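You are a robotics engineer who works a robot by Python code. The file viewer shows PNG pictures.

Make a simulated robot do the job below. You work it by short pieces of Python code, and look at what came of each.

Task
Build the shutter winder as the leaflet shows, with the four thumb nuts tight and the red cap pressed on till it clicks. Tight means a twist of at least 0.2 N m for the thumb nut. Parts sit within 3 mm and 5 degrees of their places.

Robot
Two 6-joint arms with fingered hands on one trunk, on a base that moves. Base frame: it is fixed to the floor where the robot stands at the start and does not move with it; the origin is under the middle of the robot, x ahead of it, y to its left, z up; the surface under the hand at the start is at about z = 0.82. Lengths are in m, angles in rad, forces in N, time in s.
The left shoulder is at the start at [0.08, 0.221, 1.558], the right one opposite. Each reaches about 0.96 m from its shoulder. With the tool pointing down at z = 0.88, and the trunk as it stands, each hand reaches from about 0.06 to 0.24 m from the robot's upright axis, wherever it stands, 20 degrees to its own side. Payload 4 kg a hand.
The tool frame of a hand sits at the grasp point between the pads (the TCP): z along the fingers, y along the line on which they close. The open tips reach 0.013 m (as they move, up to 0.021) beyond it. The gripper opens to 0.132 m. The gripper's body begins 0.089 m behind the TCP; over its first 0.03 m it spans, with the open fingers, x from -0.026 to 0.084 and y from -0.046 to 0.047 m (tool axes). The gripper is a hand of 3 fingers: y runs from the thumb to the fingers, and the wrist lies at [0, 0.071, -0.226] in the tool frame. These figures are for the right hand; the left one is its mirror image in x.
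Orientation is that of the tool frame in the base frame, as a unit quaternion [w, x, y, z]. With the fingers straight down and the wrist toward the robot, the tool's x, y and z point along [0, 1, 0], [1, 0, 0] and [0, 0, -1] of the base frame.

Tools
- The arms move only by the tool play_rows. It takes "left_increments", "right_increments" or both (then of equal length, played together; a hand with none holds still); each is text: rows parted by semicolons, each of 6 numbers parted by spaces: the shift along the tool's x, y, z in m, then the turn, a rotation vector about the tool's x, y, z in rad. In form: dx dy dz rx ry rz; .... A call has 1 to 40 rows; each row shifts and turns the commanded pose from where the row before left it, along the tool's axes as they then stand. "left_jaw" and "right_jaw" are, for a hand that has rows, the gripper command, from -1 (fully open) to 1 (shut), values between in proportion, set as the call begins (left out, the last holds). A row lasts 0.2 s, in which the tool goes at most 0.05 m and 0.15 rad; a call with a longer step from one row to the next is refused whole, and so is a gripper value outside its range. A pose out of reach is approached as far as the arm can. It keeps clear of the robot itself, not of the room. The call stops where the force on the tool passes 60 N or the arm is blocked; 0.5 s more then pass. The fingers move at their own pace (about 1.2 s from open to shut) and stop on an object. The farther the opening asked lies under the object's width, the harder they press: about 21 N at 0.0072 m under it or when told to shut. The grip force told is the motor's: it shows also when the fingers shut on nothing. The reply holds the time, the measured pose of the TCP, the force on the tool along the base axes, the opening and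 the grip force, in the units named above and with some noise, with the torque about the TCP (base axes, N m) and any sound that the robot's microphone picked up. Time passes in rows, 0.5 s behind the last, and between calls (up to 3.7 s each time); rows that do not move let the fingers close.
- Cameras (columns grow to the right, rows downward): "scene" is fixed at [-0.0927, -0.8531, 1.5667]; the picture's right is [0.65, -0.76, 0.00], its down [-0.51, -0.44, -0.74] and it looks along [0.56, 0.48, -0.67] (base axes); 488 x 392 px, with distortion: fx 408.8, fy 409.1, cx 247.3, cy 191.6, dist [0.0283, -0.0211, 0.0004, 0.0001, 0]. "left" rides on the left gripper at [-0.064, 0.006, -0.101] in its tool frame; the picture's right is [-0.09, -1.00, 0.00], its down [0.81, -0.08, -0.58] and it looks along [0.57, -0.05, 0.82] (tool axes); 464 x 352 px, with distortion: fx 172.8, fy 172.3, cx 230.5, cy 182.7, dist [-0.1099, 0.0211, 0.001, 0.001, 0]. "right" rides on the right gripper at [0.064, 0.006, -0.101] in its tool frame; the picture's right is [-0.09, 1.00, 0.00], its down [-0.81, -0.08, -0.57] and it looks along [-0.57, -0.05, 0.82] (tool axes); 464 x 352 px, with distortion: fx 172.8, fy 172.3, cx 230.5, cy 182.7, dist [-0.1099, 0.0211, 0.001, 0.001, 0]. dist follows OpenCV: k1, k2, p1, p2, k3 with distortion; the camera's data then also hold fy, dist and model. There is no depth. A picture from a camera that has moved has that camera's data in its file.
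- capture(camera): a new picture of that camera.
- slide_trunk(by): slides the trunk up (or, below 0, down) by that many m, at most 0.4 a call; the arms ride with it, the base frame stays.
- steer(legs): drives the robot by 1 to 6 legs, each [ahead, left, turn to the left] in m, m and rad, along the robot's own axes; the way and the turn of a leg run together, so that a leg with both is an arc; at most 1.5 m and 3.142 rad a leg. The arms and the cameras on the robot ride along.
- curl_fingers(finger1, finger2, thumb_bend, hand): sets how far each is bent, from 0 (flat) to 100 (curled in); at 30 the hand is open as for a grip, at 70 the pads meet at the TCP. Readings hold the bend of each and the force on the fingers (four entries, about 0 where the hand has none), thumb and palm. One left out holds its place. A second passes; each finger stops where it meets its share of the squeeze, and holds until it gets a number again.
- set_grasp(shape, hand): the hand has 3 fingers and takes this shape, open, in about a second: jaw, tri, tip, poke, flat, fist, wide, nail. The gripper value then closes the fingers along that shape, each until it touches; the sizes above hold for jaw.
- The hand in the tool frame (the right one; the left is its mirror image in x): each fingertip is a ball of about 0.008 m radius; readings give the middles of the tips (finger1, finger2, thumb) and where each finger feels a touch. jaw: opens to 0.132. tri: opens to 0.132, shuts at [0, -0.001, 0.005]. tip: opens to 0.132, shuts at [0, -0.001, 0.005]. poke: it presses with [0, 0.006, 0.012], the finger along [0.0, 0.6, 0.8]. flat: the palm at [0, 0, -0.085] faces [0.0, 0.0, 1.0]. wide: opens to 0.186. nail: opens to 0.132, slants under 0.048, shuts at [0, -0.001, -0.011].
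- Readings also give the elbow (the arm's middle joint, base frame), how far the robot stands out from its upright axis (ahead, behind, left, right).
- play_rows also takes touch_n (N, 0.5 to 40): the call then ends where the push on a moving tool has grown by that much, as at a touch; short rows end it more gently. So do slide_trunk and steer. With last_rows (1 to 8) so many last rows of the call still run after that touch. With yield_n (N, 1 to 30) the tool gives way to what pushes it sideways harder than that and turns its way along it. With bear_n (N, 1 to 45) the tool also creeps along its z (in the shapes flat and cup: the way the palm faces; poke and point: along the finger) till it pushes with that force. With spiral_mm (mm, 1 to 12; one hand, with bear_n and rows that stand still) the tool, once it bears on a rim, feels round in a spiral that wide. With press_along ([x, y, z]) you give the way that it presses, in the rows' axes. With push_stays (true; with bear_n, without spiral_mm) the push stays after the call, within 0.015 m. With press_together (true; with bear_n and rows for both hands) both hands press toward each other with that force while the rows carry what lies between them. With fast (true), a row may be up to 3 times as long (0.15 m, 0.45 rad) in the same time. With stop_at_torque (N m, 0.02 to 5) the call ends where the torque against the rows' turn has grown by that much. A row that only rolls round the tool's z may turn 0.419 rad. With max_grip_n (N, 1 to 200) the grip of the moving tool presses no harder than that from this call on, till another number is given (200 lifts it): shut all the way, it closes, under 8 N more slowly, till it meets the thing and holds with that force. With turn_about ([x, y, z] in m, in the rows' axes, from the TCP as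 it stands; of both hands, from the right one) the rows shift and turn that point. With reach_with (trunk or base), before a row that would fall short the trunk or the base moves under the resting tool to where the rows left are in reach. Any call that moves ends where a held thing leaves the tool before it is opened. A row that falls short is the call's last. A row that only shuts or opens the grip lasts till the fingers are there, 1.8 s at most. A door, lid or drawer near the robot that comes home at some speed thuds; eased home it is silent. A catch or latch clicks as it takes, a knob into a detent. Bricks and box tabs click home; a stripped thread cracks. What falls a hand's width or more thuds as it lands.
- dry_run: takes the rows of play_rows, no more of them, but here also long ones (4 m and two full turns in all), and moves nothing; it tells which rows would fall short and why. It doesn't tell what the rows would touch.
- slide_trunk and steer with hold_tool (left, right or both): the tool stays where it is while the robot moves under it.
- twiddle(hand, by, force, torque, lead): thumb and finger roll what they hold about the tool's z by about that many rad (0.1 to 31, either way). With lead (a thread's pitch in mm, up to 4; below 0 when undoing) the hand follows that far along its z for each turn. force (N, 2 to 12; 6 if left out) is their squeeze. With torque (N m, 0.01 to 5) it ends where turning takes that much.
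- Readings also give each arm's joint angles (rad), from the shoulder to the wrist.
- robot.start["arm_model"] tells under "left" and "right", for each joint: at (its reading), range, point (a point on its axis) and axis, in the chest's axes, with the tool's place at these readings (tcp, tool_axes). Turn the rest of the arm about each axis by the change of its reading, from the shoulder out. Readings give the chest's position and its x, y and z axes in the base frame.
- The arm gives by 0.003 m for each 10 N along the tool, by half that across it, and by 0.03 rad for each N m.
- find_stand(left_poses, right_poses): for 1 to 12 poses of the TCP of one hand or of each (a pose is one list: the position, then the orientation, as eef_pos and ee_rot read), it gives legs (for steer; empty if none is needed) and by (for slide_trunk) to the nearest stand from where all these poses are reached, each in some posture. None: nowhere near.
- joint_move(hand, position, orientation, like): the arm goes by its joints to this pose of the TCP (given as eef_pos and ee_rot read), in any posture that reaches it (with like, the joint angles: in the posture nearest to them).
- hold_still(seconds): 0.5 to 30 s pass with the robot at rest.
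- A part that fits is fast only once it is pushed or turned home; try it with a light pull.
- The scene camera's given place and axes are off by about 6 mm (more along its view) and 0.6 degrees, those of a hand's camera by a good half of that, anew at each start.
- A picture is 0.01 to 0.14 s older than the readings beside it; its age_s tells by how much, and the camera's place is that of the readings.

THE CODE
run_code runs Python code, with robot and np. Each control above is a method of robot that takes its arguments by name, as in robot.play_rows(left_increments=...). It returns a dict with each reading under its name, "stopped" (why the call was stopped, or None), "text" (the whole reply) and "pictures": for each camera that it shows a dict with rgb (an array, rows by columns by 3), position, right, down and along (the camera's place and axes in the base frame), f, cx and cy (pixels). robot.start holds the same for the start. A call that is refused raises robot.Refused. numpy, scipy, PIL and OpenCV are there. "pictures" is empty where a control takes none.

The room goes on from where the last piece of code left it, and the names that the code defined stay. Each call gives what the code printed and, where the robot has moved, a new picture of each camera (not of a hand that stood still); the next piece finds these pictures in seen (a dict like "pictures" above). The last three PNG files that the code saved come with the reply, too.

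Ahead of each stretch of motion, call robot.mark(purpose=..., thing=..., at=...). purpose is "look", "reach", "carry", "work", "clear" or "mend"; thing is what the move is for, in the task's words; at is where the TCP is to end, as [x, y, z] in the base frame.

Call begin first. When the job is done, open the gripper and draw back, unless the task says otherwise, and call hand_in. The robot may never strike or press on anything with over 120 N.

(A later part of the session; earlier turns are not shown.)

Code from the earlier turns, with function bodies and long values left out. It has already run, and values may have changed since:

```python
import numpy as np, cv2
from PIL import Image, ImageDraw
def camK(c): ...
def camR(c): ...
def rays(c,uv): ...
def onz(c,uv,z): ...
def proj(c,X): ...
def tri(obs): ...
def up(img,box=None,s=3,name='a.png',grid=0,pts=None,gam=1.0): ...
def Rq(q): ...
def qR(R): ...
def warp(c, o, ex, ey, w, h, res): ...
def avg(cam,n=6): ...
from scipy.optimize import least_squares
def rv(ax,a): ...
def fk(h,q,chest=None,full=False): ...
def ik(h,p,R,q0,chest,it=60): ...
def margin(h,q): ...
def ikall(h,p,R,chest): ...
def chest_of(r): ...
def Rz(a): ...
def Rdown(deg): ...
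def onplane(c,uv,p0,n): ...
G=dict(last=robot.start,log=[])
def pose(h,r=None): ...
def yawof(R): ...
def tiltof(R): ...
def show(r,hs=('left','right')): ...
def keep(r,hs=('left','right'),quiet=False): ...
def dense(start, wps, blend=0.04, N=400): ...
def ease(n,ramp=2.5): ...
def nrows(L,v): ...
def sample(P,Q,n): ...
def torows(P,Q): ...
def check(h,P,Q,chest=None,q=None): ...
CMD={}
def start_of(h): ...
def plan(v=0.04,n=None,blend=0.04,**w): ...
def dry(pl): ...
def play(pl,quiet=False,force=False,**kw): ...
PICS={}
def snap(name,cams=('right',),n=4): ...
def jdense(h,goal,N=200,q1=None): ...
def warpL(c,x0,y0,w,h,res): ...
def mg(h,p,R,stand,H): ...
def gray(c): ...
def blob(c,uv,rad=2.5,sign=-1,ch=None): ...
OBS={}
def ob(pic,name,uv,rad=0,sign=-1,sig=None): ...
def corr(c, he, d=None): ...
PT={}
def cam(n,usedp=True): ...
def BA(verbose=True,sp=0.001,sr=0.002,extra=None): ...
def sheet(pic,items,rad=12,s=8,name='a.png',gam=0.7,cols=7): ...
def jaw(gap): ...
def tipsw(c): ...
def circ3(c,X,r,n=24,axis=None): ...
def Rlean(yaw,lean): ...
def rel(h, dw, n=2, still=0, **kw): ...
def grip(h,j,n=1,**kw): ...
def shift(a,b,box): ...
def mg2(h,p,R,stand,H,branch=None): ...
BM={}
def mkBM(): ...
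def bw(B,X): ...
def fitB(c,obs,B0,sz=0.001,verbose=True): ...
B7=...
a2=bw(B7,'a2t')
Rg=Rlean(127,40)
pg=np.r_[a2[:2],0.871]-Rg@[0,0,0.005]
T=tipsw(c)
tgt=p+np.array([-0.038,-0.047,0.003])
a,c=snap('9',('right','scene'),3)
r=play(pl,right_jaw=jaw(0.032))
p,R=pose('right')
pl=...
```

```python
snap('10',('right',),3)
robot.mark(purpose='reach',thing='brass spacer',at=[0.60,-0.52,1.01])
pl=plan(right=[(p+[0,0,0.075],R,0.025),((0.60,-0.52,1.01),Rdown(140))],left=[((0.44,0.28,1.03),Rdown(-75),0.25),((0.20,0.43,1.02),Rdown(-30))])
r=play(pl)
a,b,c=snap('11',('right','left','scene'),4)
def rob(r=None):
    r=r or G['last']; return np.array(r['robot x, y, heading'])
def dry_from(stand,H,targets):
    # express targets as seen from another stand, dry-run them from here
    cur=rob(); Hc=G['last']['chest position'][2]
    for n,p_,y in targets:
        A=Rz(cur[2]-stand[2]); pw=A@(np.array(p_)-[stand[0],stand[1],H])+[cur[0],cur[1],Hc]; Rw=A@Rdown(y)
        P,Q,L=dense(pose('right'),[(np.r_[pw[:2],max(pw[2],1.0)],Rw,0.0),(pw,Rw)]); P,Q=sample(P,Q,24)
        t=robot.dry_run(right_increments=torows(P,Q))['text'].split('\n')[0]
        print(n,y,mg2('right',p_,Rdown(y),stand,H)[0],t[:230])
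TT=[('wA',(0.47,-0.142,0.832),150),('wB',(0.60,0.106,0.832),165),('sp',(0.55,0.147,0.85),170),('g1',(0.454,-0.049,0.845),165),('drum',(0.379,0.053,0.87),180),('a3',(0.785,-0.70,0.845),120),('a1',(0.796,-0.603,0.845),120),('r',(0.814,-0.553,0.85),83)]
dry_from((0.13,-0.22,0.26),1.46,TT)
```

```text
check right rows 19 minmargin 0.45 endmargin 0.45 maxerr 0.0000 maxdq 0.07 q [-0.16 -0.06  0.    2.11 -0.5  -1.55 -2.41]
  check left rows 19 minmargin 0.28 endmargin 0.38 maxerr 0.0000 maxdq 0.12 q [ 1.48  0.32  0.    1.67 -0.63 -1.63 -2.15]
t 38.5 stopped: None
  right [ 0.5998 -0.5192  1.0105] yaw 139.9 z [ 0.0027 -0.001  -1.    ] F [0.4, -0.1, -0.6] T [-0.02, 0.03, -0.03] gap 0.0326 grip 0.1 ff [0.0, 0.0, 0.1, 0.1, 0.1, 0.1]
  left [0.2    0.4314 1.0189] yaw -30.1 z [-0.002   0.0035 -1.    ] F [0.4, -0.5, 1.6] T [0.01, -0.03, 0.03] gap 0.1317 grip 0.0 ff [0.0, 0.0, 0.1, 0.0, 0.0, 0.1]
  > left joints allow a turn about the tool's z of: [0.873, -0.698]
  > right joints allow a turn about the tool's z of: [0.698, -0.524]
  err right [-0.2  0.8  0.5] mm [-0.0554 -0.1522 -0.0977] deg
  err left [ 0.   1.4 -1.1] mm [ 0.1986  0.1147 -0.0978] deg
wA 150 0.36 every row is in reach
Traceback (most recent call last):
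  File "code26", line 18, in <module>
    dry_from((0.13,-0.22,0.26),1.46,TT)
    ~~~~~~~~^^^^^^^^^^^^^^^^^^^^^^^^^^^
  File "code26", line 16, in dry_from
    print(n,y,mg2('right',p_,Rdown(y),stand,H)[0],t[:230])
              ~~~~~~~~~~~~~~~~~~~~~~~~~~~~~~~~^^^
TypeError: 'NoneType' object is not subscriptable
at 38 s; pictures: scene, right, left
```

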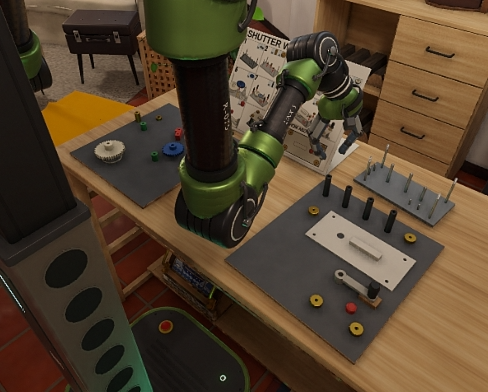

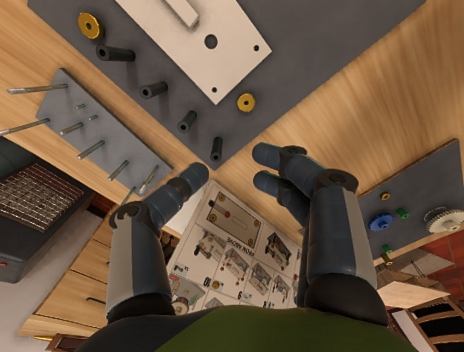

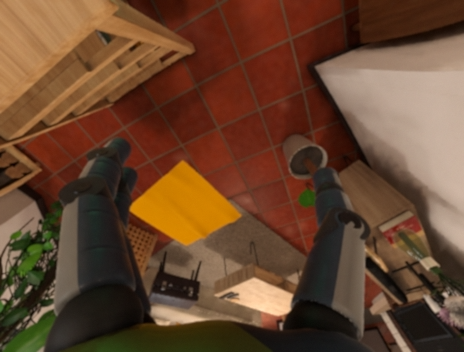

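```python
c=cam('11L'); print('wall foot',onz(c,[(316,66),(345,105),(375,150),(350,55)],0.0)); print('pot',onz(c,(300,160),0.1))
c0=cam('0L'); print(onz(c0,[(360,235),(345,200)],0.0))
def best(p,stand,H,yaws):
    out=[]
    for y in yaws:
        chs=(np.array([stand[0]+0.003,stand[1],H]),Rz(stand[2]))
        sh=chs[0]+chs[1]@[0.074,-0.22,0]; az=np.arctan2(p[1]-sh[1],p[0]-sh[0]); rel_=(np.radians(y)-az+np.pi)%(2*np.pi)-np.pi; sg=-np.sign(rel_)
        q,e=ik('right',np.array(p),Rdown(y),[stand[2]-az,.4,0,1.1,0.6*sg,-1.1,2.0*sg],chs)
        out.append(round(float(margin('right',q)),2) if e<1e-3 else -1)
    return out
for stand,H in [((0.14,-0.20,0.2),1.44),((0.14,-0.22,0.3),1.44),((0.14,-0.20,0.2),1.41)]:
    print(stand,H)
    for n,p_,ys in [('wA',(0.47,-0.142,0.832),[160,180,200]),('wAhi',(0.47,-0.142,0.96),[160,180,200]),('wB',(0.60,0.106,0.832),[160,180,200]),('sp',(0.55,0.147,0.85),[170,190,210]),('g1',(0.454,-0.049,0.845),[170,190]),('pawl',(0.576,-0.016,0.84),[-53]),('pawlhi',(0.576,-0.016,0.96),[-53,-80]),('drum',(0.379,0.053,0.87),[-55,-75]),('a3',(0.785,-0.70,0.842),[110,125,-187]),('a1',(0.796,-0.603,0.842),[110,125,140]),('r',(0.814,-0.553,0.85),[73,83,93]),('rhi',(0.814,-0.553,0.93),[73,83,93]),('q',(0.75,-0.696,0.845),[-187])]:
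        print('  ',n,ys,best(p_,stand,H,ys))
up(PICS['11L'],None,3,'a.png',grid=20)
```

```text
wall foot [[-0.284   0.5686  0.    ]
 [-0.4204  0.8587  0.    ]
 [-0.6212  1.2901  0.    ]
 [-0.4808  0.5853  0.    ]]
pot [-0.0369  1.0663  0.1   ]
[[-0.9797  1.2286  0.    ]
 [-0.5339  0.7533  0.    ]]
(0.14, -0.2, 0.2) 1.44
   wA [160, 180, 200] [0.44, 0.68, 0.63]
   wAhi [160, 180, 200] [0.15, 0.35, 0.3]
   wB [160, 180, 200] [0.54, 0.77, 0.77]
   sp [170, 190, 210] [0.62, 0.82, 0.66]
   g1 [170, 190] [0.44, 0.66]
   pawl [-53] [0.47]
   pawlhi [-53, -80] [0.21, 0.46]
   drum [-55, -75] [0.65, 0.5]
   a3 [110, 125, -187] [0.82, 0.5, 0.44]
   a1 [110, 125, 140] [0.83, 0.67, 0.34]
   r [73, 83, 93] [0.44, 0.52, 0.61]
   rhi [73, 83, 93] [0.24, 0.33, 0.42]
   q [-187] [0.45]
(0.14, -0.22, 0.3) 1.44
   wA [160, 180, 200] [0.4, 0.64, 0.63]
   wAhi [160, 180, 200] [0.11, 0.32, 0.3]
   wB [160, 180, 200] [0.56, 0.79, 0.8]
   sp [170, 190, 210] [0.62, 0.82, 0.69]
   g1 [170, 190] [0.4, 0.62]
   pawl [-53] [0.49]
   pawlhi [-53, -80] [0.23, 0.48]
   drum [-55, -75] [0.68, 0.45]
   a3 [110, 125, -187] [0.79, 0.48, 0.43]
   a1 [110, 125, 140] [0.8, 0.66, 0.33]
   r [73, 83, 93] [0.39, 0.48, 0.57]
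   rhi [73, 83, 93] [0.2, 0.29, 0.39]
   q [-187] [0.45]
(0.14, -0.2, 0.2) 1.41
   wA [160, 180, 200] [0.37, 0.59, 0.55]
   wAhi [160, 180, 200] [0.08, 0.28, 0.24]
   wB [160, 180, 200] [0.62, 0.79, 0.71]
   sp [170, 190, 210] [0.63, 0.8, 0.6]
   g1 [170, 190] [0.37, 0.59]
   pawl [-53] [0.4]
   pawlhi [-53, -80] [0.15, 0.39]
   drum [-55, -75] [0.58, 0.47]
   a3 [110, 125, -187] [0.76, 0.46, 0.4]
   a1 [110, 125, 140] [0.76, 0.62, 0.31]
   r [73, 83, 93] [0.35, 0.44, 0.53]
   rhi [73, 83, 93] [0.17, 0.27, 0.36]
   q [-187] [0.41]
at 38 s; pictures: a.png
```

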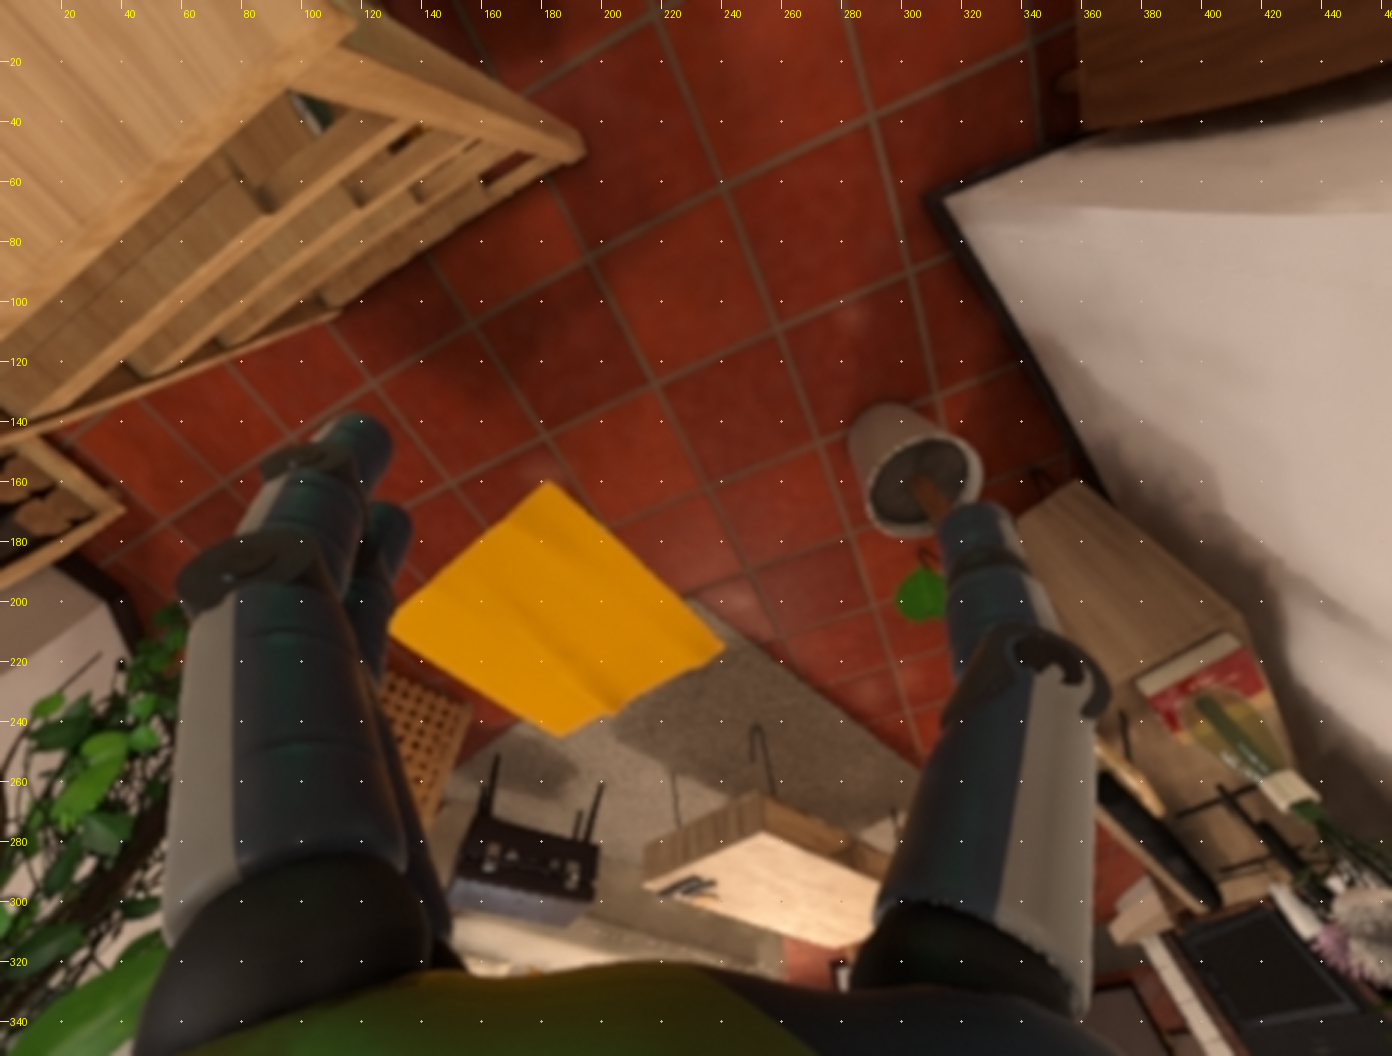

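```python
def dry_from(stand,H,targets):
    cur=rob(); Hc=G['last']['chest position'][2]
    for n,p_,y in targets:
        A=Rz(cur[2]-stand[2]); pw=A@(np.array(p_)-[stand[0],stand[1],H])+[cur[0],cur[1],Hc]; Rw=A@Rdown(y)
        P,Q,L=dense(pose('right'),[(np.r_[pw[:2],max(pw[2],1.0)],Rw,0.0),(pw,Rw)]); P,Q=sample(P,Q,24)
        t=robot.dry_run(right_increments=torows(P,Q))['text'].split('\n')[0]
        print(n,y,t[:330])
TT=[('wA',(0.47,-0.142,0.832),180),('wB',(0.60,0.106,0.832),185),('sp',(0.55,0.147,0.85),190),('g1',(0.454,-0.049,0.845),185),('drum',(0.379,0.053,0.87),200),('a3',(0.785,-0.70,0.842),120),('a1',(0.796,-0.603,0.842),120),('r',(0.814,-0.553,0.85),83)]
dry_from((0.14,-0.20,0.2),1.45,TT)
```

```text
wA 180 every row is in reach
wB 185 every row is in reach
sp 190 every row is in reach
g1 185 every row is in reach
drum 200 every row is in reach
a3 120 every row is in reach
a1 120 every row is in reach
r 83 every row is in reach
at 38 s; pictures: scene
```

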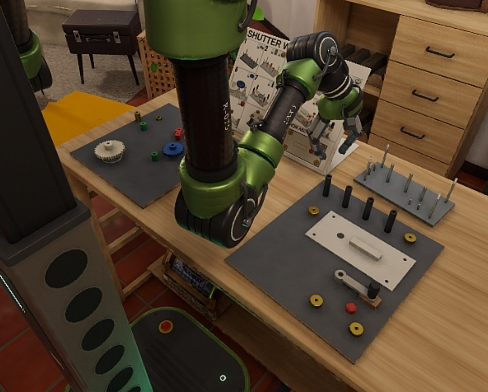

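```python
robot.mark(purpose='reach',thing='short brass spacer',at=[0.47,-0.142,0.90])
r=keep(robot.steer(legs=[[0.01,0.105,0.2]])); print(rob())
if not r['stopped']:
    r=keep(robot.slide_trunk(by=-0.04),('right',)); print(r['chest position'])
    snap('12',('right',),3)
    wA=PT['wA']
    pl=plan(right=[((0.50,-0.17,0.95),Rdown(178),0.05),((wA[0],wA[1],0.885),Rdown(182))],v=0.035)
    r=play(pl,right_jaw=jaw(0.036))
    a,c=snap('13',('right','scene'),4)
    up(a,None,3,'a.png',grid=20,gam=0.8,pts=proj(cam('13R'),np.array([PT[n] for n in ['wA','g1','blue','pw1','pw2','wB','sp','g2','sht','mL3','mL4']])))
    up(PICS['12R'],None,3,'b.png',grid=20,gam=0.8)
```

```text
t 40.5 stopped: None
  left [0.0536 0.5308 1.0212] yaw -18.8 z [-0.0023  0.0033 -1.    ] F [-0.1, 0.2, -0.3] T [-0.03, 0.03, 0.02] gap 0.1317 grip 0.1 ff [0.0, 0.0, 0.1, 0.1, 0.0, 0.0]
  right [ 0.6331 -0.3215  1.0101] yaw 151.3 z [ 0.  0. -1.] F [-0.2, 0.0, 0.8] T [0.01, 0.02, 0.03] gap 0.0326 grip 0.1 ff [0.1, 0.0, 0.0, 0.1, 0.1, 0.1]
[ 0.1384 -0.2003  0.204 ]
t 41.8 stopped: None
  right [ 0.6308 -0.3212  0.9706] yaw 151.3 z [ 0.0027 -0.0007 -1.    ] F [0.9, -0.5, 0.3] T [0.0, -0.05, -0.02] gap 0.0326 grip 0.0 ff [0.0, 0.0, 0.1, 0.0, 0.1, 0.0]
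[0.1397, -0.199, 1.4475]
  check right rows 11 minmargin 0.37 endmargin 0.55 maxerr 0.0000 maxdq 0.10 q [-0.87 -0.23  0.    2.02 -0.59 -1.41 -2.13]
t 45.1 stopped: None
  right [ 0.4709 -0.1386  0.8859] yaw -178.2 z [ 0.0042  0.0015 -1.    ] F [-1.2, 0.4, -0.8] T [0.0, -0.05, 0.02] gap 0.0363 grip 0.0 ff [0.1, 0.0, 0.1, 0.1, 0.0, 0.0]
  > right joints allow a turn about the tool's z of: [0.873, -0.698]
  err right [0.9904 3.2273 0.9   ] mm [ 0.0853 -0.2416 -0.2172] deg
at 45 s; pictures: scene, right, left, a.png, b.png
```

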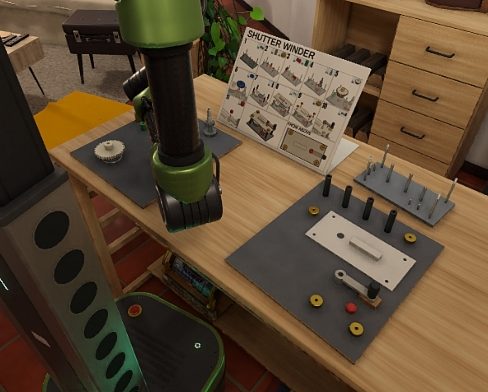

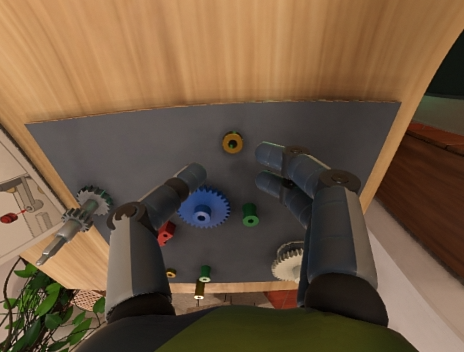

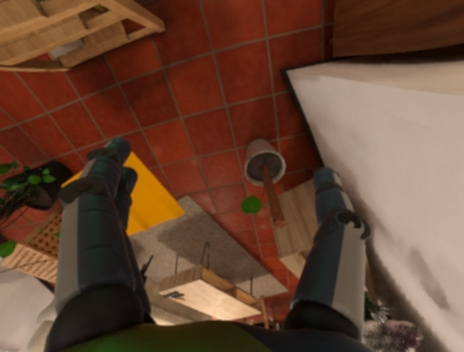

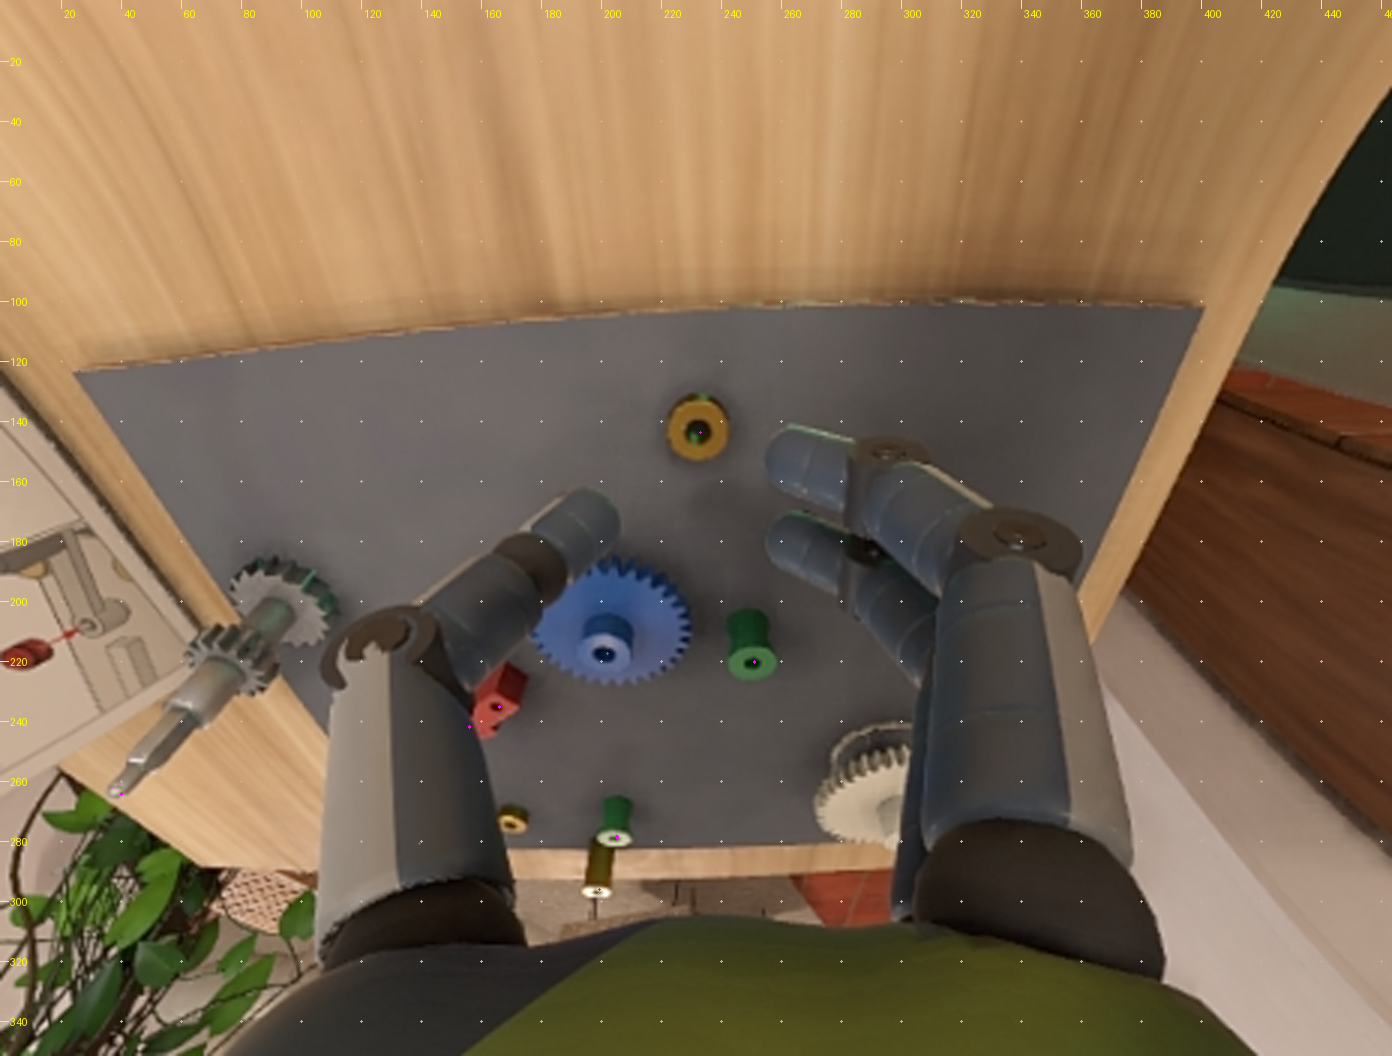

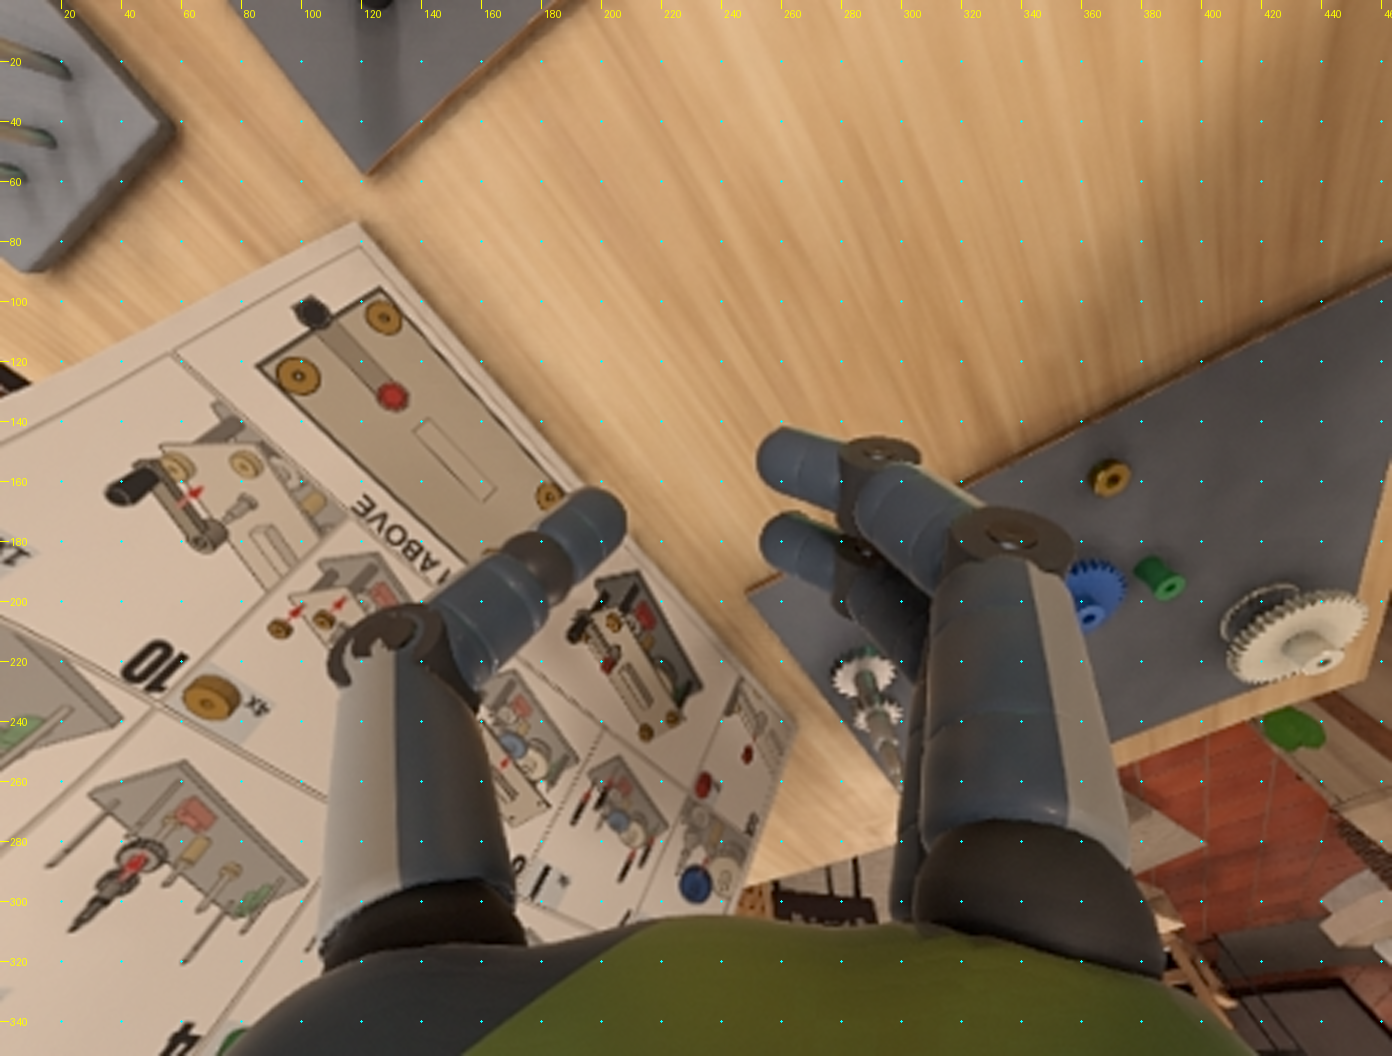

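```python
lib6=r'''
def samp(img,uv):
    uv=np.asarray(uv,np.float32); sh=uv.shape[:-1]
    out=cv2.remap(np.array(img,np.float32),uv[...,0].reshape(-1,1) if uv.ndim==2 else uv[...,0],uv[...,1].reshape(-1,1) if uv.ndim==2 else uv[...,1],cv2.INTER_CUBIC)
    return out.reshape(sh+out.shape[2:])
def edges(c,uv,nrm,w=2.0,sign=0):
    t=np.arange(-w-0.5,w+0.51,0.125); P=uv[:,None,:]+t[None,:,None]*nrm[:,None,:]
    I=samp(np.sqrt(np.clip(np.array(c['rgb'],np.float32),0,None))*16,P); d=I[:,8:]-I[:,:-8]; tt=t[4:-4]
    g=np.linalg.norm(d,axis=2)
    if sign: g=g*(np.sign(d.sum(2))==sign)
    k=g.argmax(1); out=[];st=[]
    for i in range(len(uv)):
        m=(np.abs(tt-tt[k[i]])<=1.0); ww=np.clip(g[i]-0.6*g[i,k[i]],0,None)*m
        out.append((ww*tt).sum()/max(ww.sum(),1e-9)); st.append(g[i,k[i]]*(0<k[i]<len(tt)-1))
    return uv+np.array(out)[:,None]*nrm,np.array(st)
def circpts(X,r,ang,axis=(0,0,1)):
    d=np.array(axis,float); d/=np.linalg.norm(d); a=np.array([1,0,0.])-d*d[0]; a/=np.linalg.norm(a); b=np.cross(d,a)
    return np.array(X)+r*(np.outer(np.cos(ang),a)+np.outer(np.sin(ang),b))
def fitcirc(c,X0,r0,fixr=True,fixz=True,w=2.0,mask=None,sign=0,it=3,n=48,minst=8,axis=(0,0,1),arc=None):
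    X=np.array(X0,float); r=r0; ang=np.linspace(0,2*np.pi,n,endpoint=False) if arc is None else np.radians(np.linspace(arc[0],arc[1],n))
    for k in range(it):
        uv=proj(c,circpts(X,r,ang,axis)); tg=proj(c,circpts(X,r,ang+0.01,axis))-uv; nr=np.c_[tg[:,1],-tg[:,0]]; nr/=np.linalg.norm(nr,axis=1,keepdims=True)
        nr*=np.sign(((uv-proj(c,X))*nr).sum(1))[:,None]
        e,st=edges(c,uv,nr,w if k==0 else min(w,1.25),sign); ok=st>minst
        if mask is not None: ok&=mask(uv)
        def un(x): return np.array([x[0],x[1],X0[2] if fixz else x[2]]),(r0 if fixr else x[3])
        f=lambda x:np.r_[(((proj(c,circpts(*un(x),ang[ok],axis))-e[ok])*nr[ok]).sum(1)),1e-3*(x[2]-X0[2]),1e-3*(x[3]-r0)]
        s=least_squares(f,np.r_[X,r],x_scale=0.001,loss='cauchy',f_scale=0.3); X,r=un(s.x)
    return X,r,dict(n=int(ok.sum()),rms=round(float(np.sqrt(np.median(s.fun[:-2]**2))),2),e=e[ok])
def ring(c,X,r,n=28,axis=(0,0,1)): return proj(c,circpts(X,r,np.linspace(0,2*np.pi,n,endpoint=False),axis))
def zoom(c,X,rad=30,name='a.png',pts=None,gam=0.7,size=900):
    uv=proj(c,X) if len(X)==3 else X
    return up(c,(uv[0]-rad,uv[1]-rad,uv[0]+rad,uv[1]+rad),int(size/(2*rad)),name,grid=10,pts=pts,gam=gam)
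def side(ims,name):
    h=max(i.size[1] for i in ims); W=Image.new('RGB',(sum(i.size[0] for i in ims),h)); x=0
    for i in ims: W.paste(i,(x,0)); x+=i.size[0]
    W.save(name)
def toolcam(c):
    # the same camera, in the tool frame
    p,R=pose(c['cam'],c['state']); e=dict(c); Rc=R.T@camR(c)
    e.update(position=R.T@(np.array(c['position'])-p),right=Rc[:,0],down=Rc[:,1],along=Rc[:,2]); return e
'''
open('lib6.py','w').write(lib6); exec(lib6)
for n,uv,rad in [('g1',(250.3,220.4),3.2),('blue',(201,217.5),3.5),('pw1',(165.3,235),2.6),('g2',(204.5,278.8),2),('sp',(198.6,296.6),2),('wB',(170.3,274),2)]: ob('13R',n,uv,rad)
for n,uv in dict(mL3=(24.3,123.3),mL2=(401.3,101.8),sht=(38.3,263.8)).items(): ob('13R',n,uv)
ob('12R','wA',(370.5,159.7),3); ob('12R','g1',(390.3,194.2),2); ob('12R','blue',(362.8,205.6),2.2); ob('12R','drum',(440.7,220.3),3)
for n,uv in dict(mR4=(122,58),mL3=(248.3,195.8)).items(): ob('12R',n,uv)
for n,uv,rad in [('n1',(246.3,102),3),('h1',(214.5,90.4),3.5),('h2',(255.6,48),3.8),('h5',(210.6,41.2),9),('n2',(87.5,25.5),4),('p1',(216,156),3),('p2',(185,126),3),('p3',(146,93.5),3.2),('p4',(104.5,55),3.5)]: ob('11R',n,uv,rad)
c=cam('13R')
X,r_,inf=fitcirc(c,onz(c,(232,143.3),0.833),0.0092,fixr=False); print(X,r_,inf['n'],inf['rms'])
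ob('13R','wA',proj(c,X),sig=0.3)
names=BA()
c=cam('13R'); X=PT['wA']; print(X)
i1=zoom(c,X,18,None,np.vstack([ring(c,X,r_),ring(c,X,0.0043),ring(c,np.r_[X[:2],PT['mL3'][2]],r_)]),size=720)
i2=zoom(c,PT['sht']-[0,0,0.045],60,None,size=840); side([i1,i2],'a.png')
up(PICS['11R'],(0,0,280,200),5,'b.png',grid=20,gam=0.7,pts=[v[0] for k,v in OBS.items() if k[0]=='11R'])
for nm,pts in [('3R',[(291,150,.022),(336,178,.023),(130,208,.012),(184,188,0),(342,272,.022)]),('9R',[(266,151,.022),(309,176,.023),(151,203,.012),(201,181,0)]),('2R',[(346,150,.022),(364,182,.023),(113,218,.012),(130,188,0)])]:
    t=toolcam(cam(nm,False)); print(nm,PICS[nm]['state']['right_finger_gap'],[np.round(onplane(t,u[:2],(u[2],0,0),(1,0,0))[1:]*1000,0) for u in pts])
```

```text
[ 0.4706 -0.1415  0.833 ] 0.009940841810675794 48 0.2
scene [ 0.5  0.7 11.5] [-0.3   0.54 -0.12] +- [2.8 3.  2.1] [0.14 0.13 0.09]
left [3.7 0.1 1.9] [-0.33  0.21  0.18] +- [0.8 1.3 1.6] [0.15 0.12 0.12]
right [-0.8  0.8 -2.6] [0.07 0.34 0.29] +- [0.7 1.1 1.4] [0.1 0.1 0.1]
0L n 11 rms 0.36 bad [] [-0.1 -0.2  0.1]
0R n 14 rms 0.55 bad [('p1', 1.2), ('p2', 1.4)] [-0.2  0.   0.4]
11R n 9 rms 0.09 bad [] [-0.6 -0.  -0.1]
12R n 6 rms 0.85 bad [('mL3', 2.1)] [-0.1 -0.2 -0.3]
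13R n 10 rms 1.04 bad [('sp', 3.2)] [-0.   0.1 -0.3]
1L n 9 rms 0.15 bad [] [-0.2  0.3 -0.1]
1S n 53 rms 0.36 bad [('bc3', 1.2)] 
2L n 14 rms 0.23 bad [] [ 0.4 -0.2 -0.1]
2R n 34 rms 0.49 bad [('mR4', 1.2), ('wB', 1.4), ('s2t', 1.3), ('s4t', 1.1)] [ 0.7  0.1 -0.2]
3R n 15 rms 0.34 bad [] [-0.   0.1  0.9]
4R n 8 rms 0.19 bad [] [ 0.1  0.  -0.3]
{'base': 0.8304, 'green': 0.8478, 'mat': 0.824, 'nut': 0.8396, 'pawl': 0.845, 'pil': 0.8913, 'plate': 0.8302, 'qpin': 0.8486, 'rpin': 0.8537, 'stud': 0.9086, 'wash': 0.8347}
[ 0.47   -0.1421  0.8348]
3R 0.0305 [array([ 37., -14.]), array([ 46., -46.]), array([-49., -42.]), array([-30., -12.]), array([ 29., -83.])]
9R 0.0006 [array([22., -8.]), array([ 36., -39.]), array([-41., -36.]), array([-22.,  -2.])]
2R 0.1316 [array([ 66., -19.]), array([ 56., -50.]), array([-55., -49.]), array([-73.,  -7.])]
at 45 s; pictures: a.png, b.png
```

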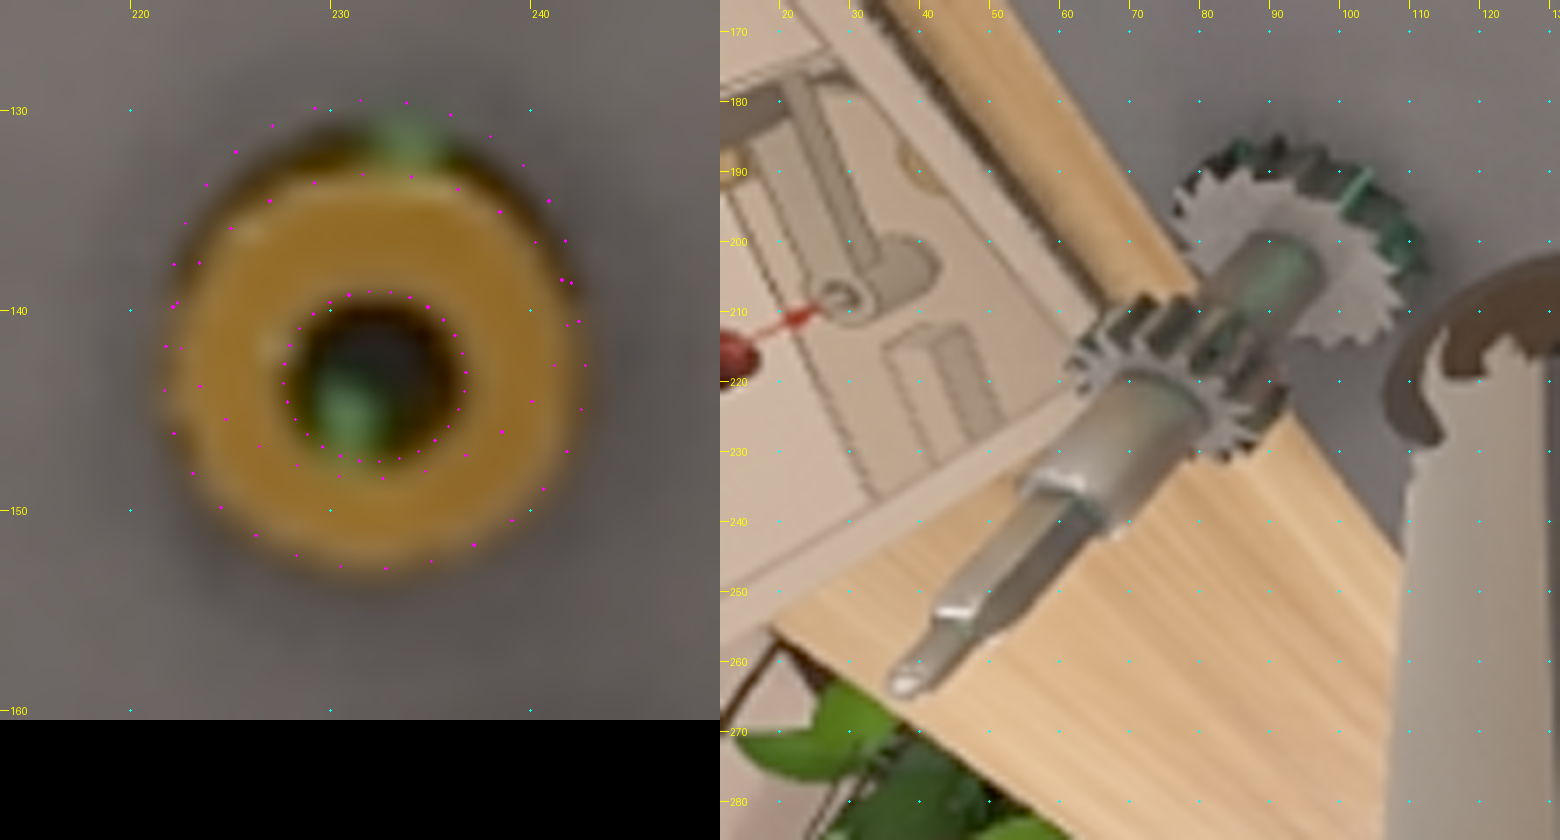

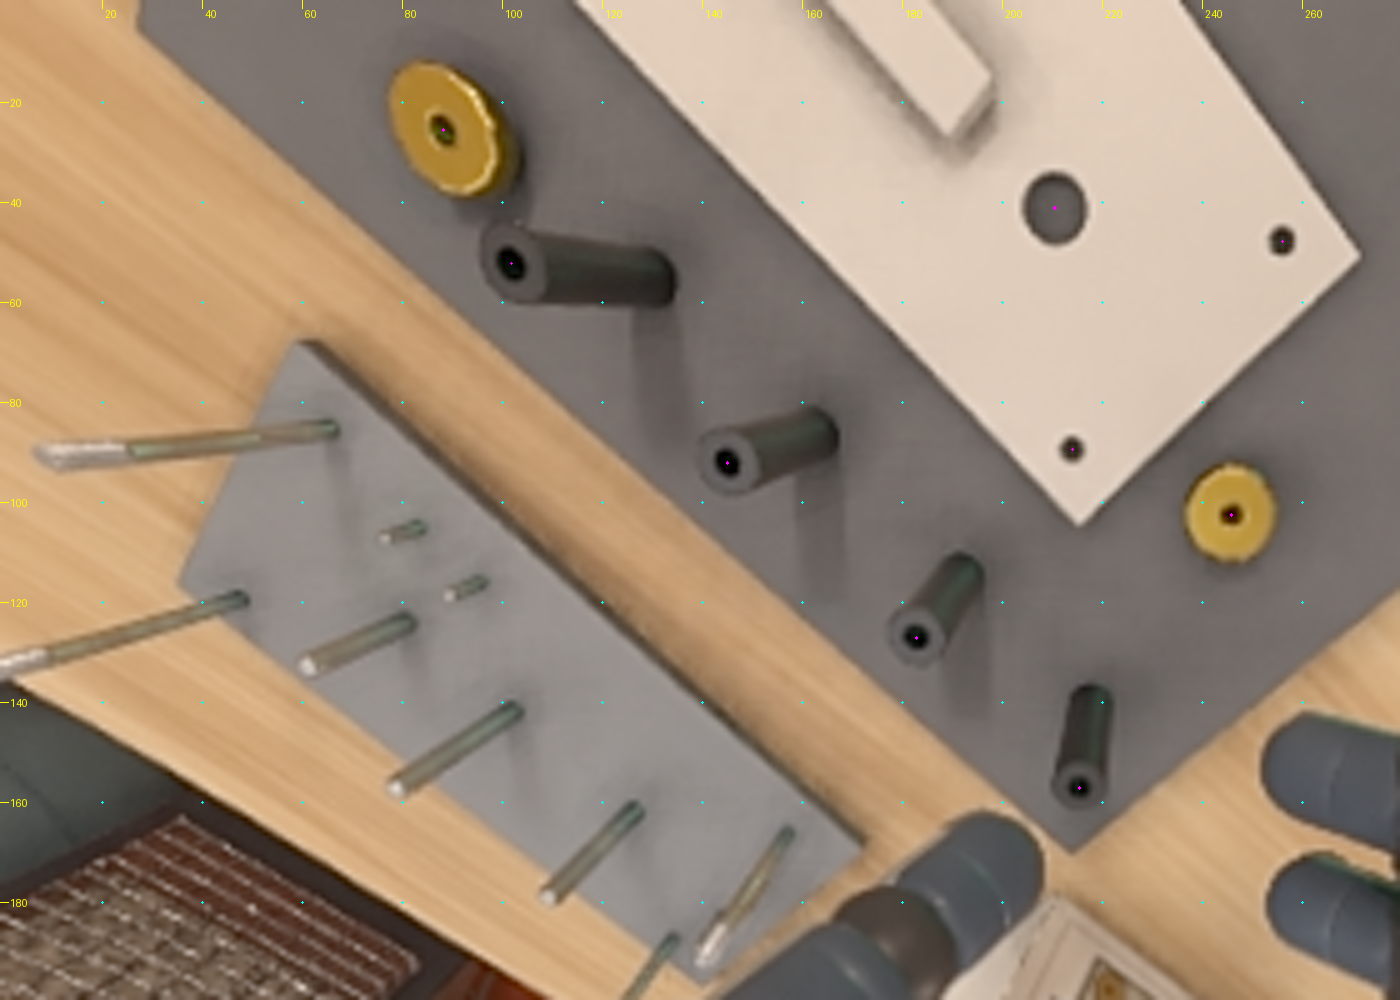

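```python
del OBS[('13R','sp')]; del OBS[('12R','mL3')]
r=keep(robot.set_grasp(shape='nail',hand='right'),('right',)); print(r['right_fingertips'])
c=cam('13R',False); X,r_,inf=fitcirc(c,PT['wA'],0.010); print(X)
robot.mark(purpose='reach',thing='short brass spacer',at=[float(X[0]),float(X[1]),0.83])
pl=plan(right=[((X[0],X[1],0.855),Rdown(182))],n=7)
r=play(pl,right_jaw=jaw(0.031)); print(r['right_fingertips'],r['right_bend'])
a,=snap('14',('right',),4)
c=cam('14R'); T=tipsw(c)
up(c,(120,90,360,270),6,'a.png',grid=10,gam=0.7,pts=np.vstack([circ3(c,t,0.008) for t in T]+[ring(c,X,0.01)]))
```

```text
t 46.0 stopped: None
  right [ 0.4713 -0.139   0.8855] yaw -178.2 z [ 0.0042  0.0015 -1.    ] F [0.6, -0.9, 0.3] T [-0.01, 0.0, 0.05] gap 0.1305 grip 0.0 ff [0.0, 0.1, 0.1, 0.0, 0.0, 0.1]
[[0.0115, 0.0723, 0.0062], [-0.012, 0.0712, 0.006], [0.0004, -0.0737, 0.0046]]
[ 0.4701 -0.1422  0.8348]
  check right rows 7 minmargin 0.56 endmargin 0.63 maxerr 0.0000 maxdq 0.02 q [-0.86 -0.24  0.    1.94 -0.6  -1.34 -2.08]
t 48.1 stopped: None
  right [ 0.47   -0.1444  0.8569] yaw -177.7 z [-0.0041 -0.0072 -1.    ] F [1.2, 0.5, -0.3] T [0.01, 0.01, -0.01] gap 0.0306 grip 0.2 ff [0.1, 0.0, 0.0, 0.1, 0.0, 0.1]
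  > right joints allow a turn about the tool's z of: [1.047, -0.698]
  err right [-0.0865 -2.1836  1.9   ] mm [-0.4093  0.236   0.2688] deg
[[0.0125, 0.0227, -0.0122], [-0.0128, 0.0233, -0.012], [0.0002, -0.0214, -0.0129]] [66.0, 66.0, 48.0]
at 48 s; pictures: scene, right, a.png
```

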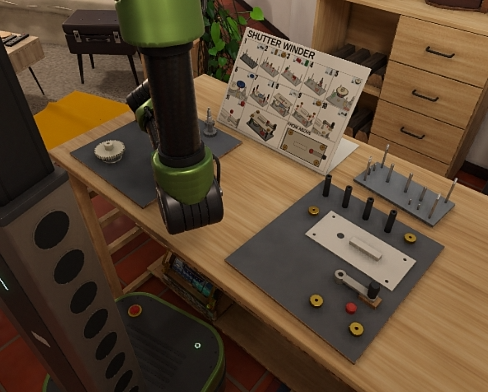

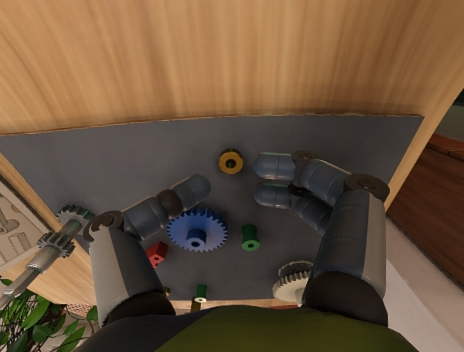

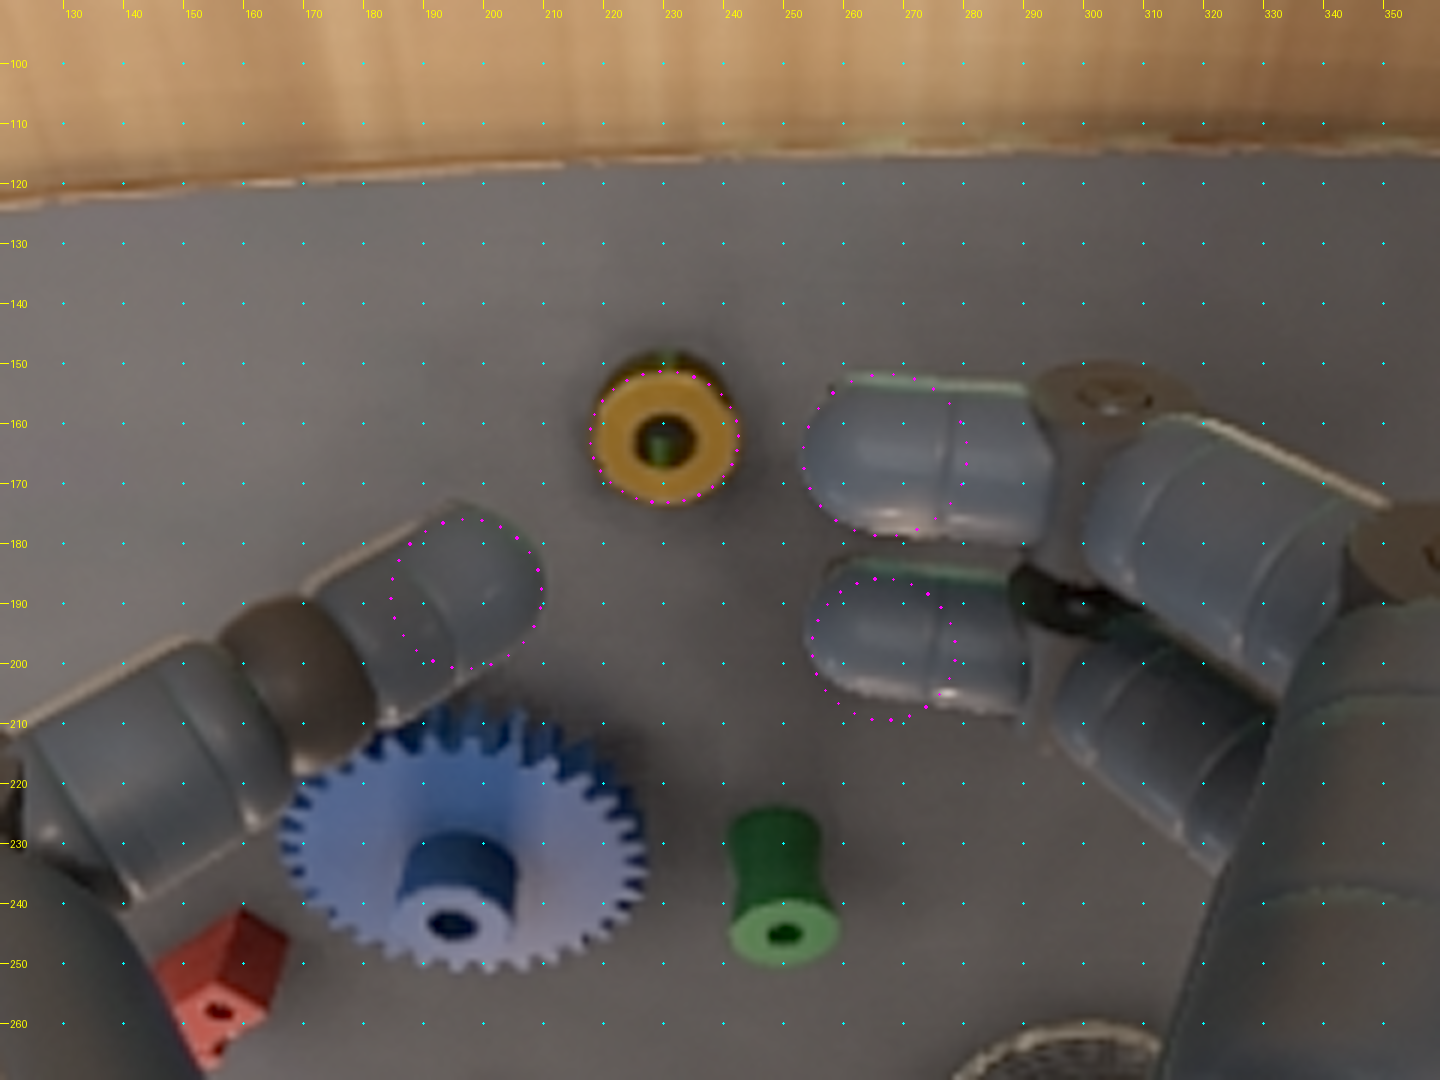

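```python
H_='right'
def tl(Xw,r=None):
    p,R=pose('right',r); return R.T@(np.array(Xw)-p)
def mv(p,R=None,n=None,v=0.03,via=(),**kw):
    R=pose('right')[1] if R is None else R
    return play(plan(right=list(via)+[(np.array(p,float),R)],v=v,n=n),**kw)
def still(n): return '; '.join(['0 0 0 0 0 0']*n)
def do(rows,**kw): return keep(robot.play_rows(right_increments=rows,**kw),('right',))
c=cam('14R',False); X,r_,inf=fitcirc(c,PT['wA'],0.010); print(X)
R=Rdown(182); tg=np.r_[X[:2],0.828]-R@[0,0.002,0]
r=mv(tg,R,n=6,touch_n=4)
r=do(still(4),bear_n=3)
a,=snap('15',('right',),4)
c=cam('15R',False); T=tipsw(c); X,r_,inf=fitcirc(c,X,0.010); print(X,tl(X),inf['rms'],r['right_fingertips'])
up(c,(150,130,330,250),8,'a.png',grid=10,gam=0.7,pts=np.vstack([circ3(c,t,0.008) for t in T]+[ring(c,X,0.01)]))
```

```text
[ 0.4699 -0.1422  0.8348]
  check right rows 6 minmargin 0.63 endmargin 0.71 maxerr 0.0000 maxdq 0.03 q [-0.86 -0.23  0.    1.85 -0.61 -1.27 -2.04]
t 49.9 stopped: None
  right [ 0.4715 -0.1404  0.8263] yaw -178.2 z [-0.0029  0.0056 -1.    ] F [0.1, 0.1, 0.7] T [0.01, 0.0, -0.01] gap 0.0306 grip 0.0 ff [0.1, 0.1, 0.0, 0.1, 0.9, 0.0]
  > right joints allow a turn about the tool's z of: [1.047, -0.698]
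  err right [-0.4161  1.7139 -1.7   ] mm [ 0.3212  0.1677 -0.2172] deg
t 50.9 stopped: None
  right [ 0.4716 -0.14    0.8268] yaw -178.2 z [-0.0029  0.0056 -1.    ] F [-0.6, 1.1, 2.5] T [0.02, -0.01, 0.02] gap 0.0315 grip 0.1 ff [0.0, 0.1, 0.1, 0.0, 2.1, 0.1]
  > right joints allow a turn about the tool's z of: [1.047, -0.698]
[ 0.4707 -0.1406  0.8348] [ 0.0005  0.001  -0.008 ] 0.33 [[0.0126, 0.0238, -0.0108], [-0.0117, 0.0229, -0.0106], [-0.0001, -0.024, -0.012]]
at 51 s; pictures: scene, right, a.png
```

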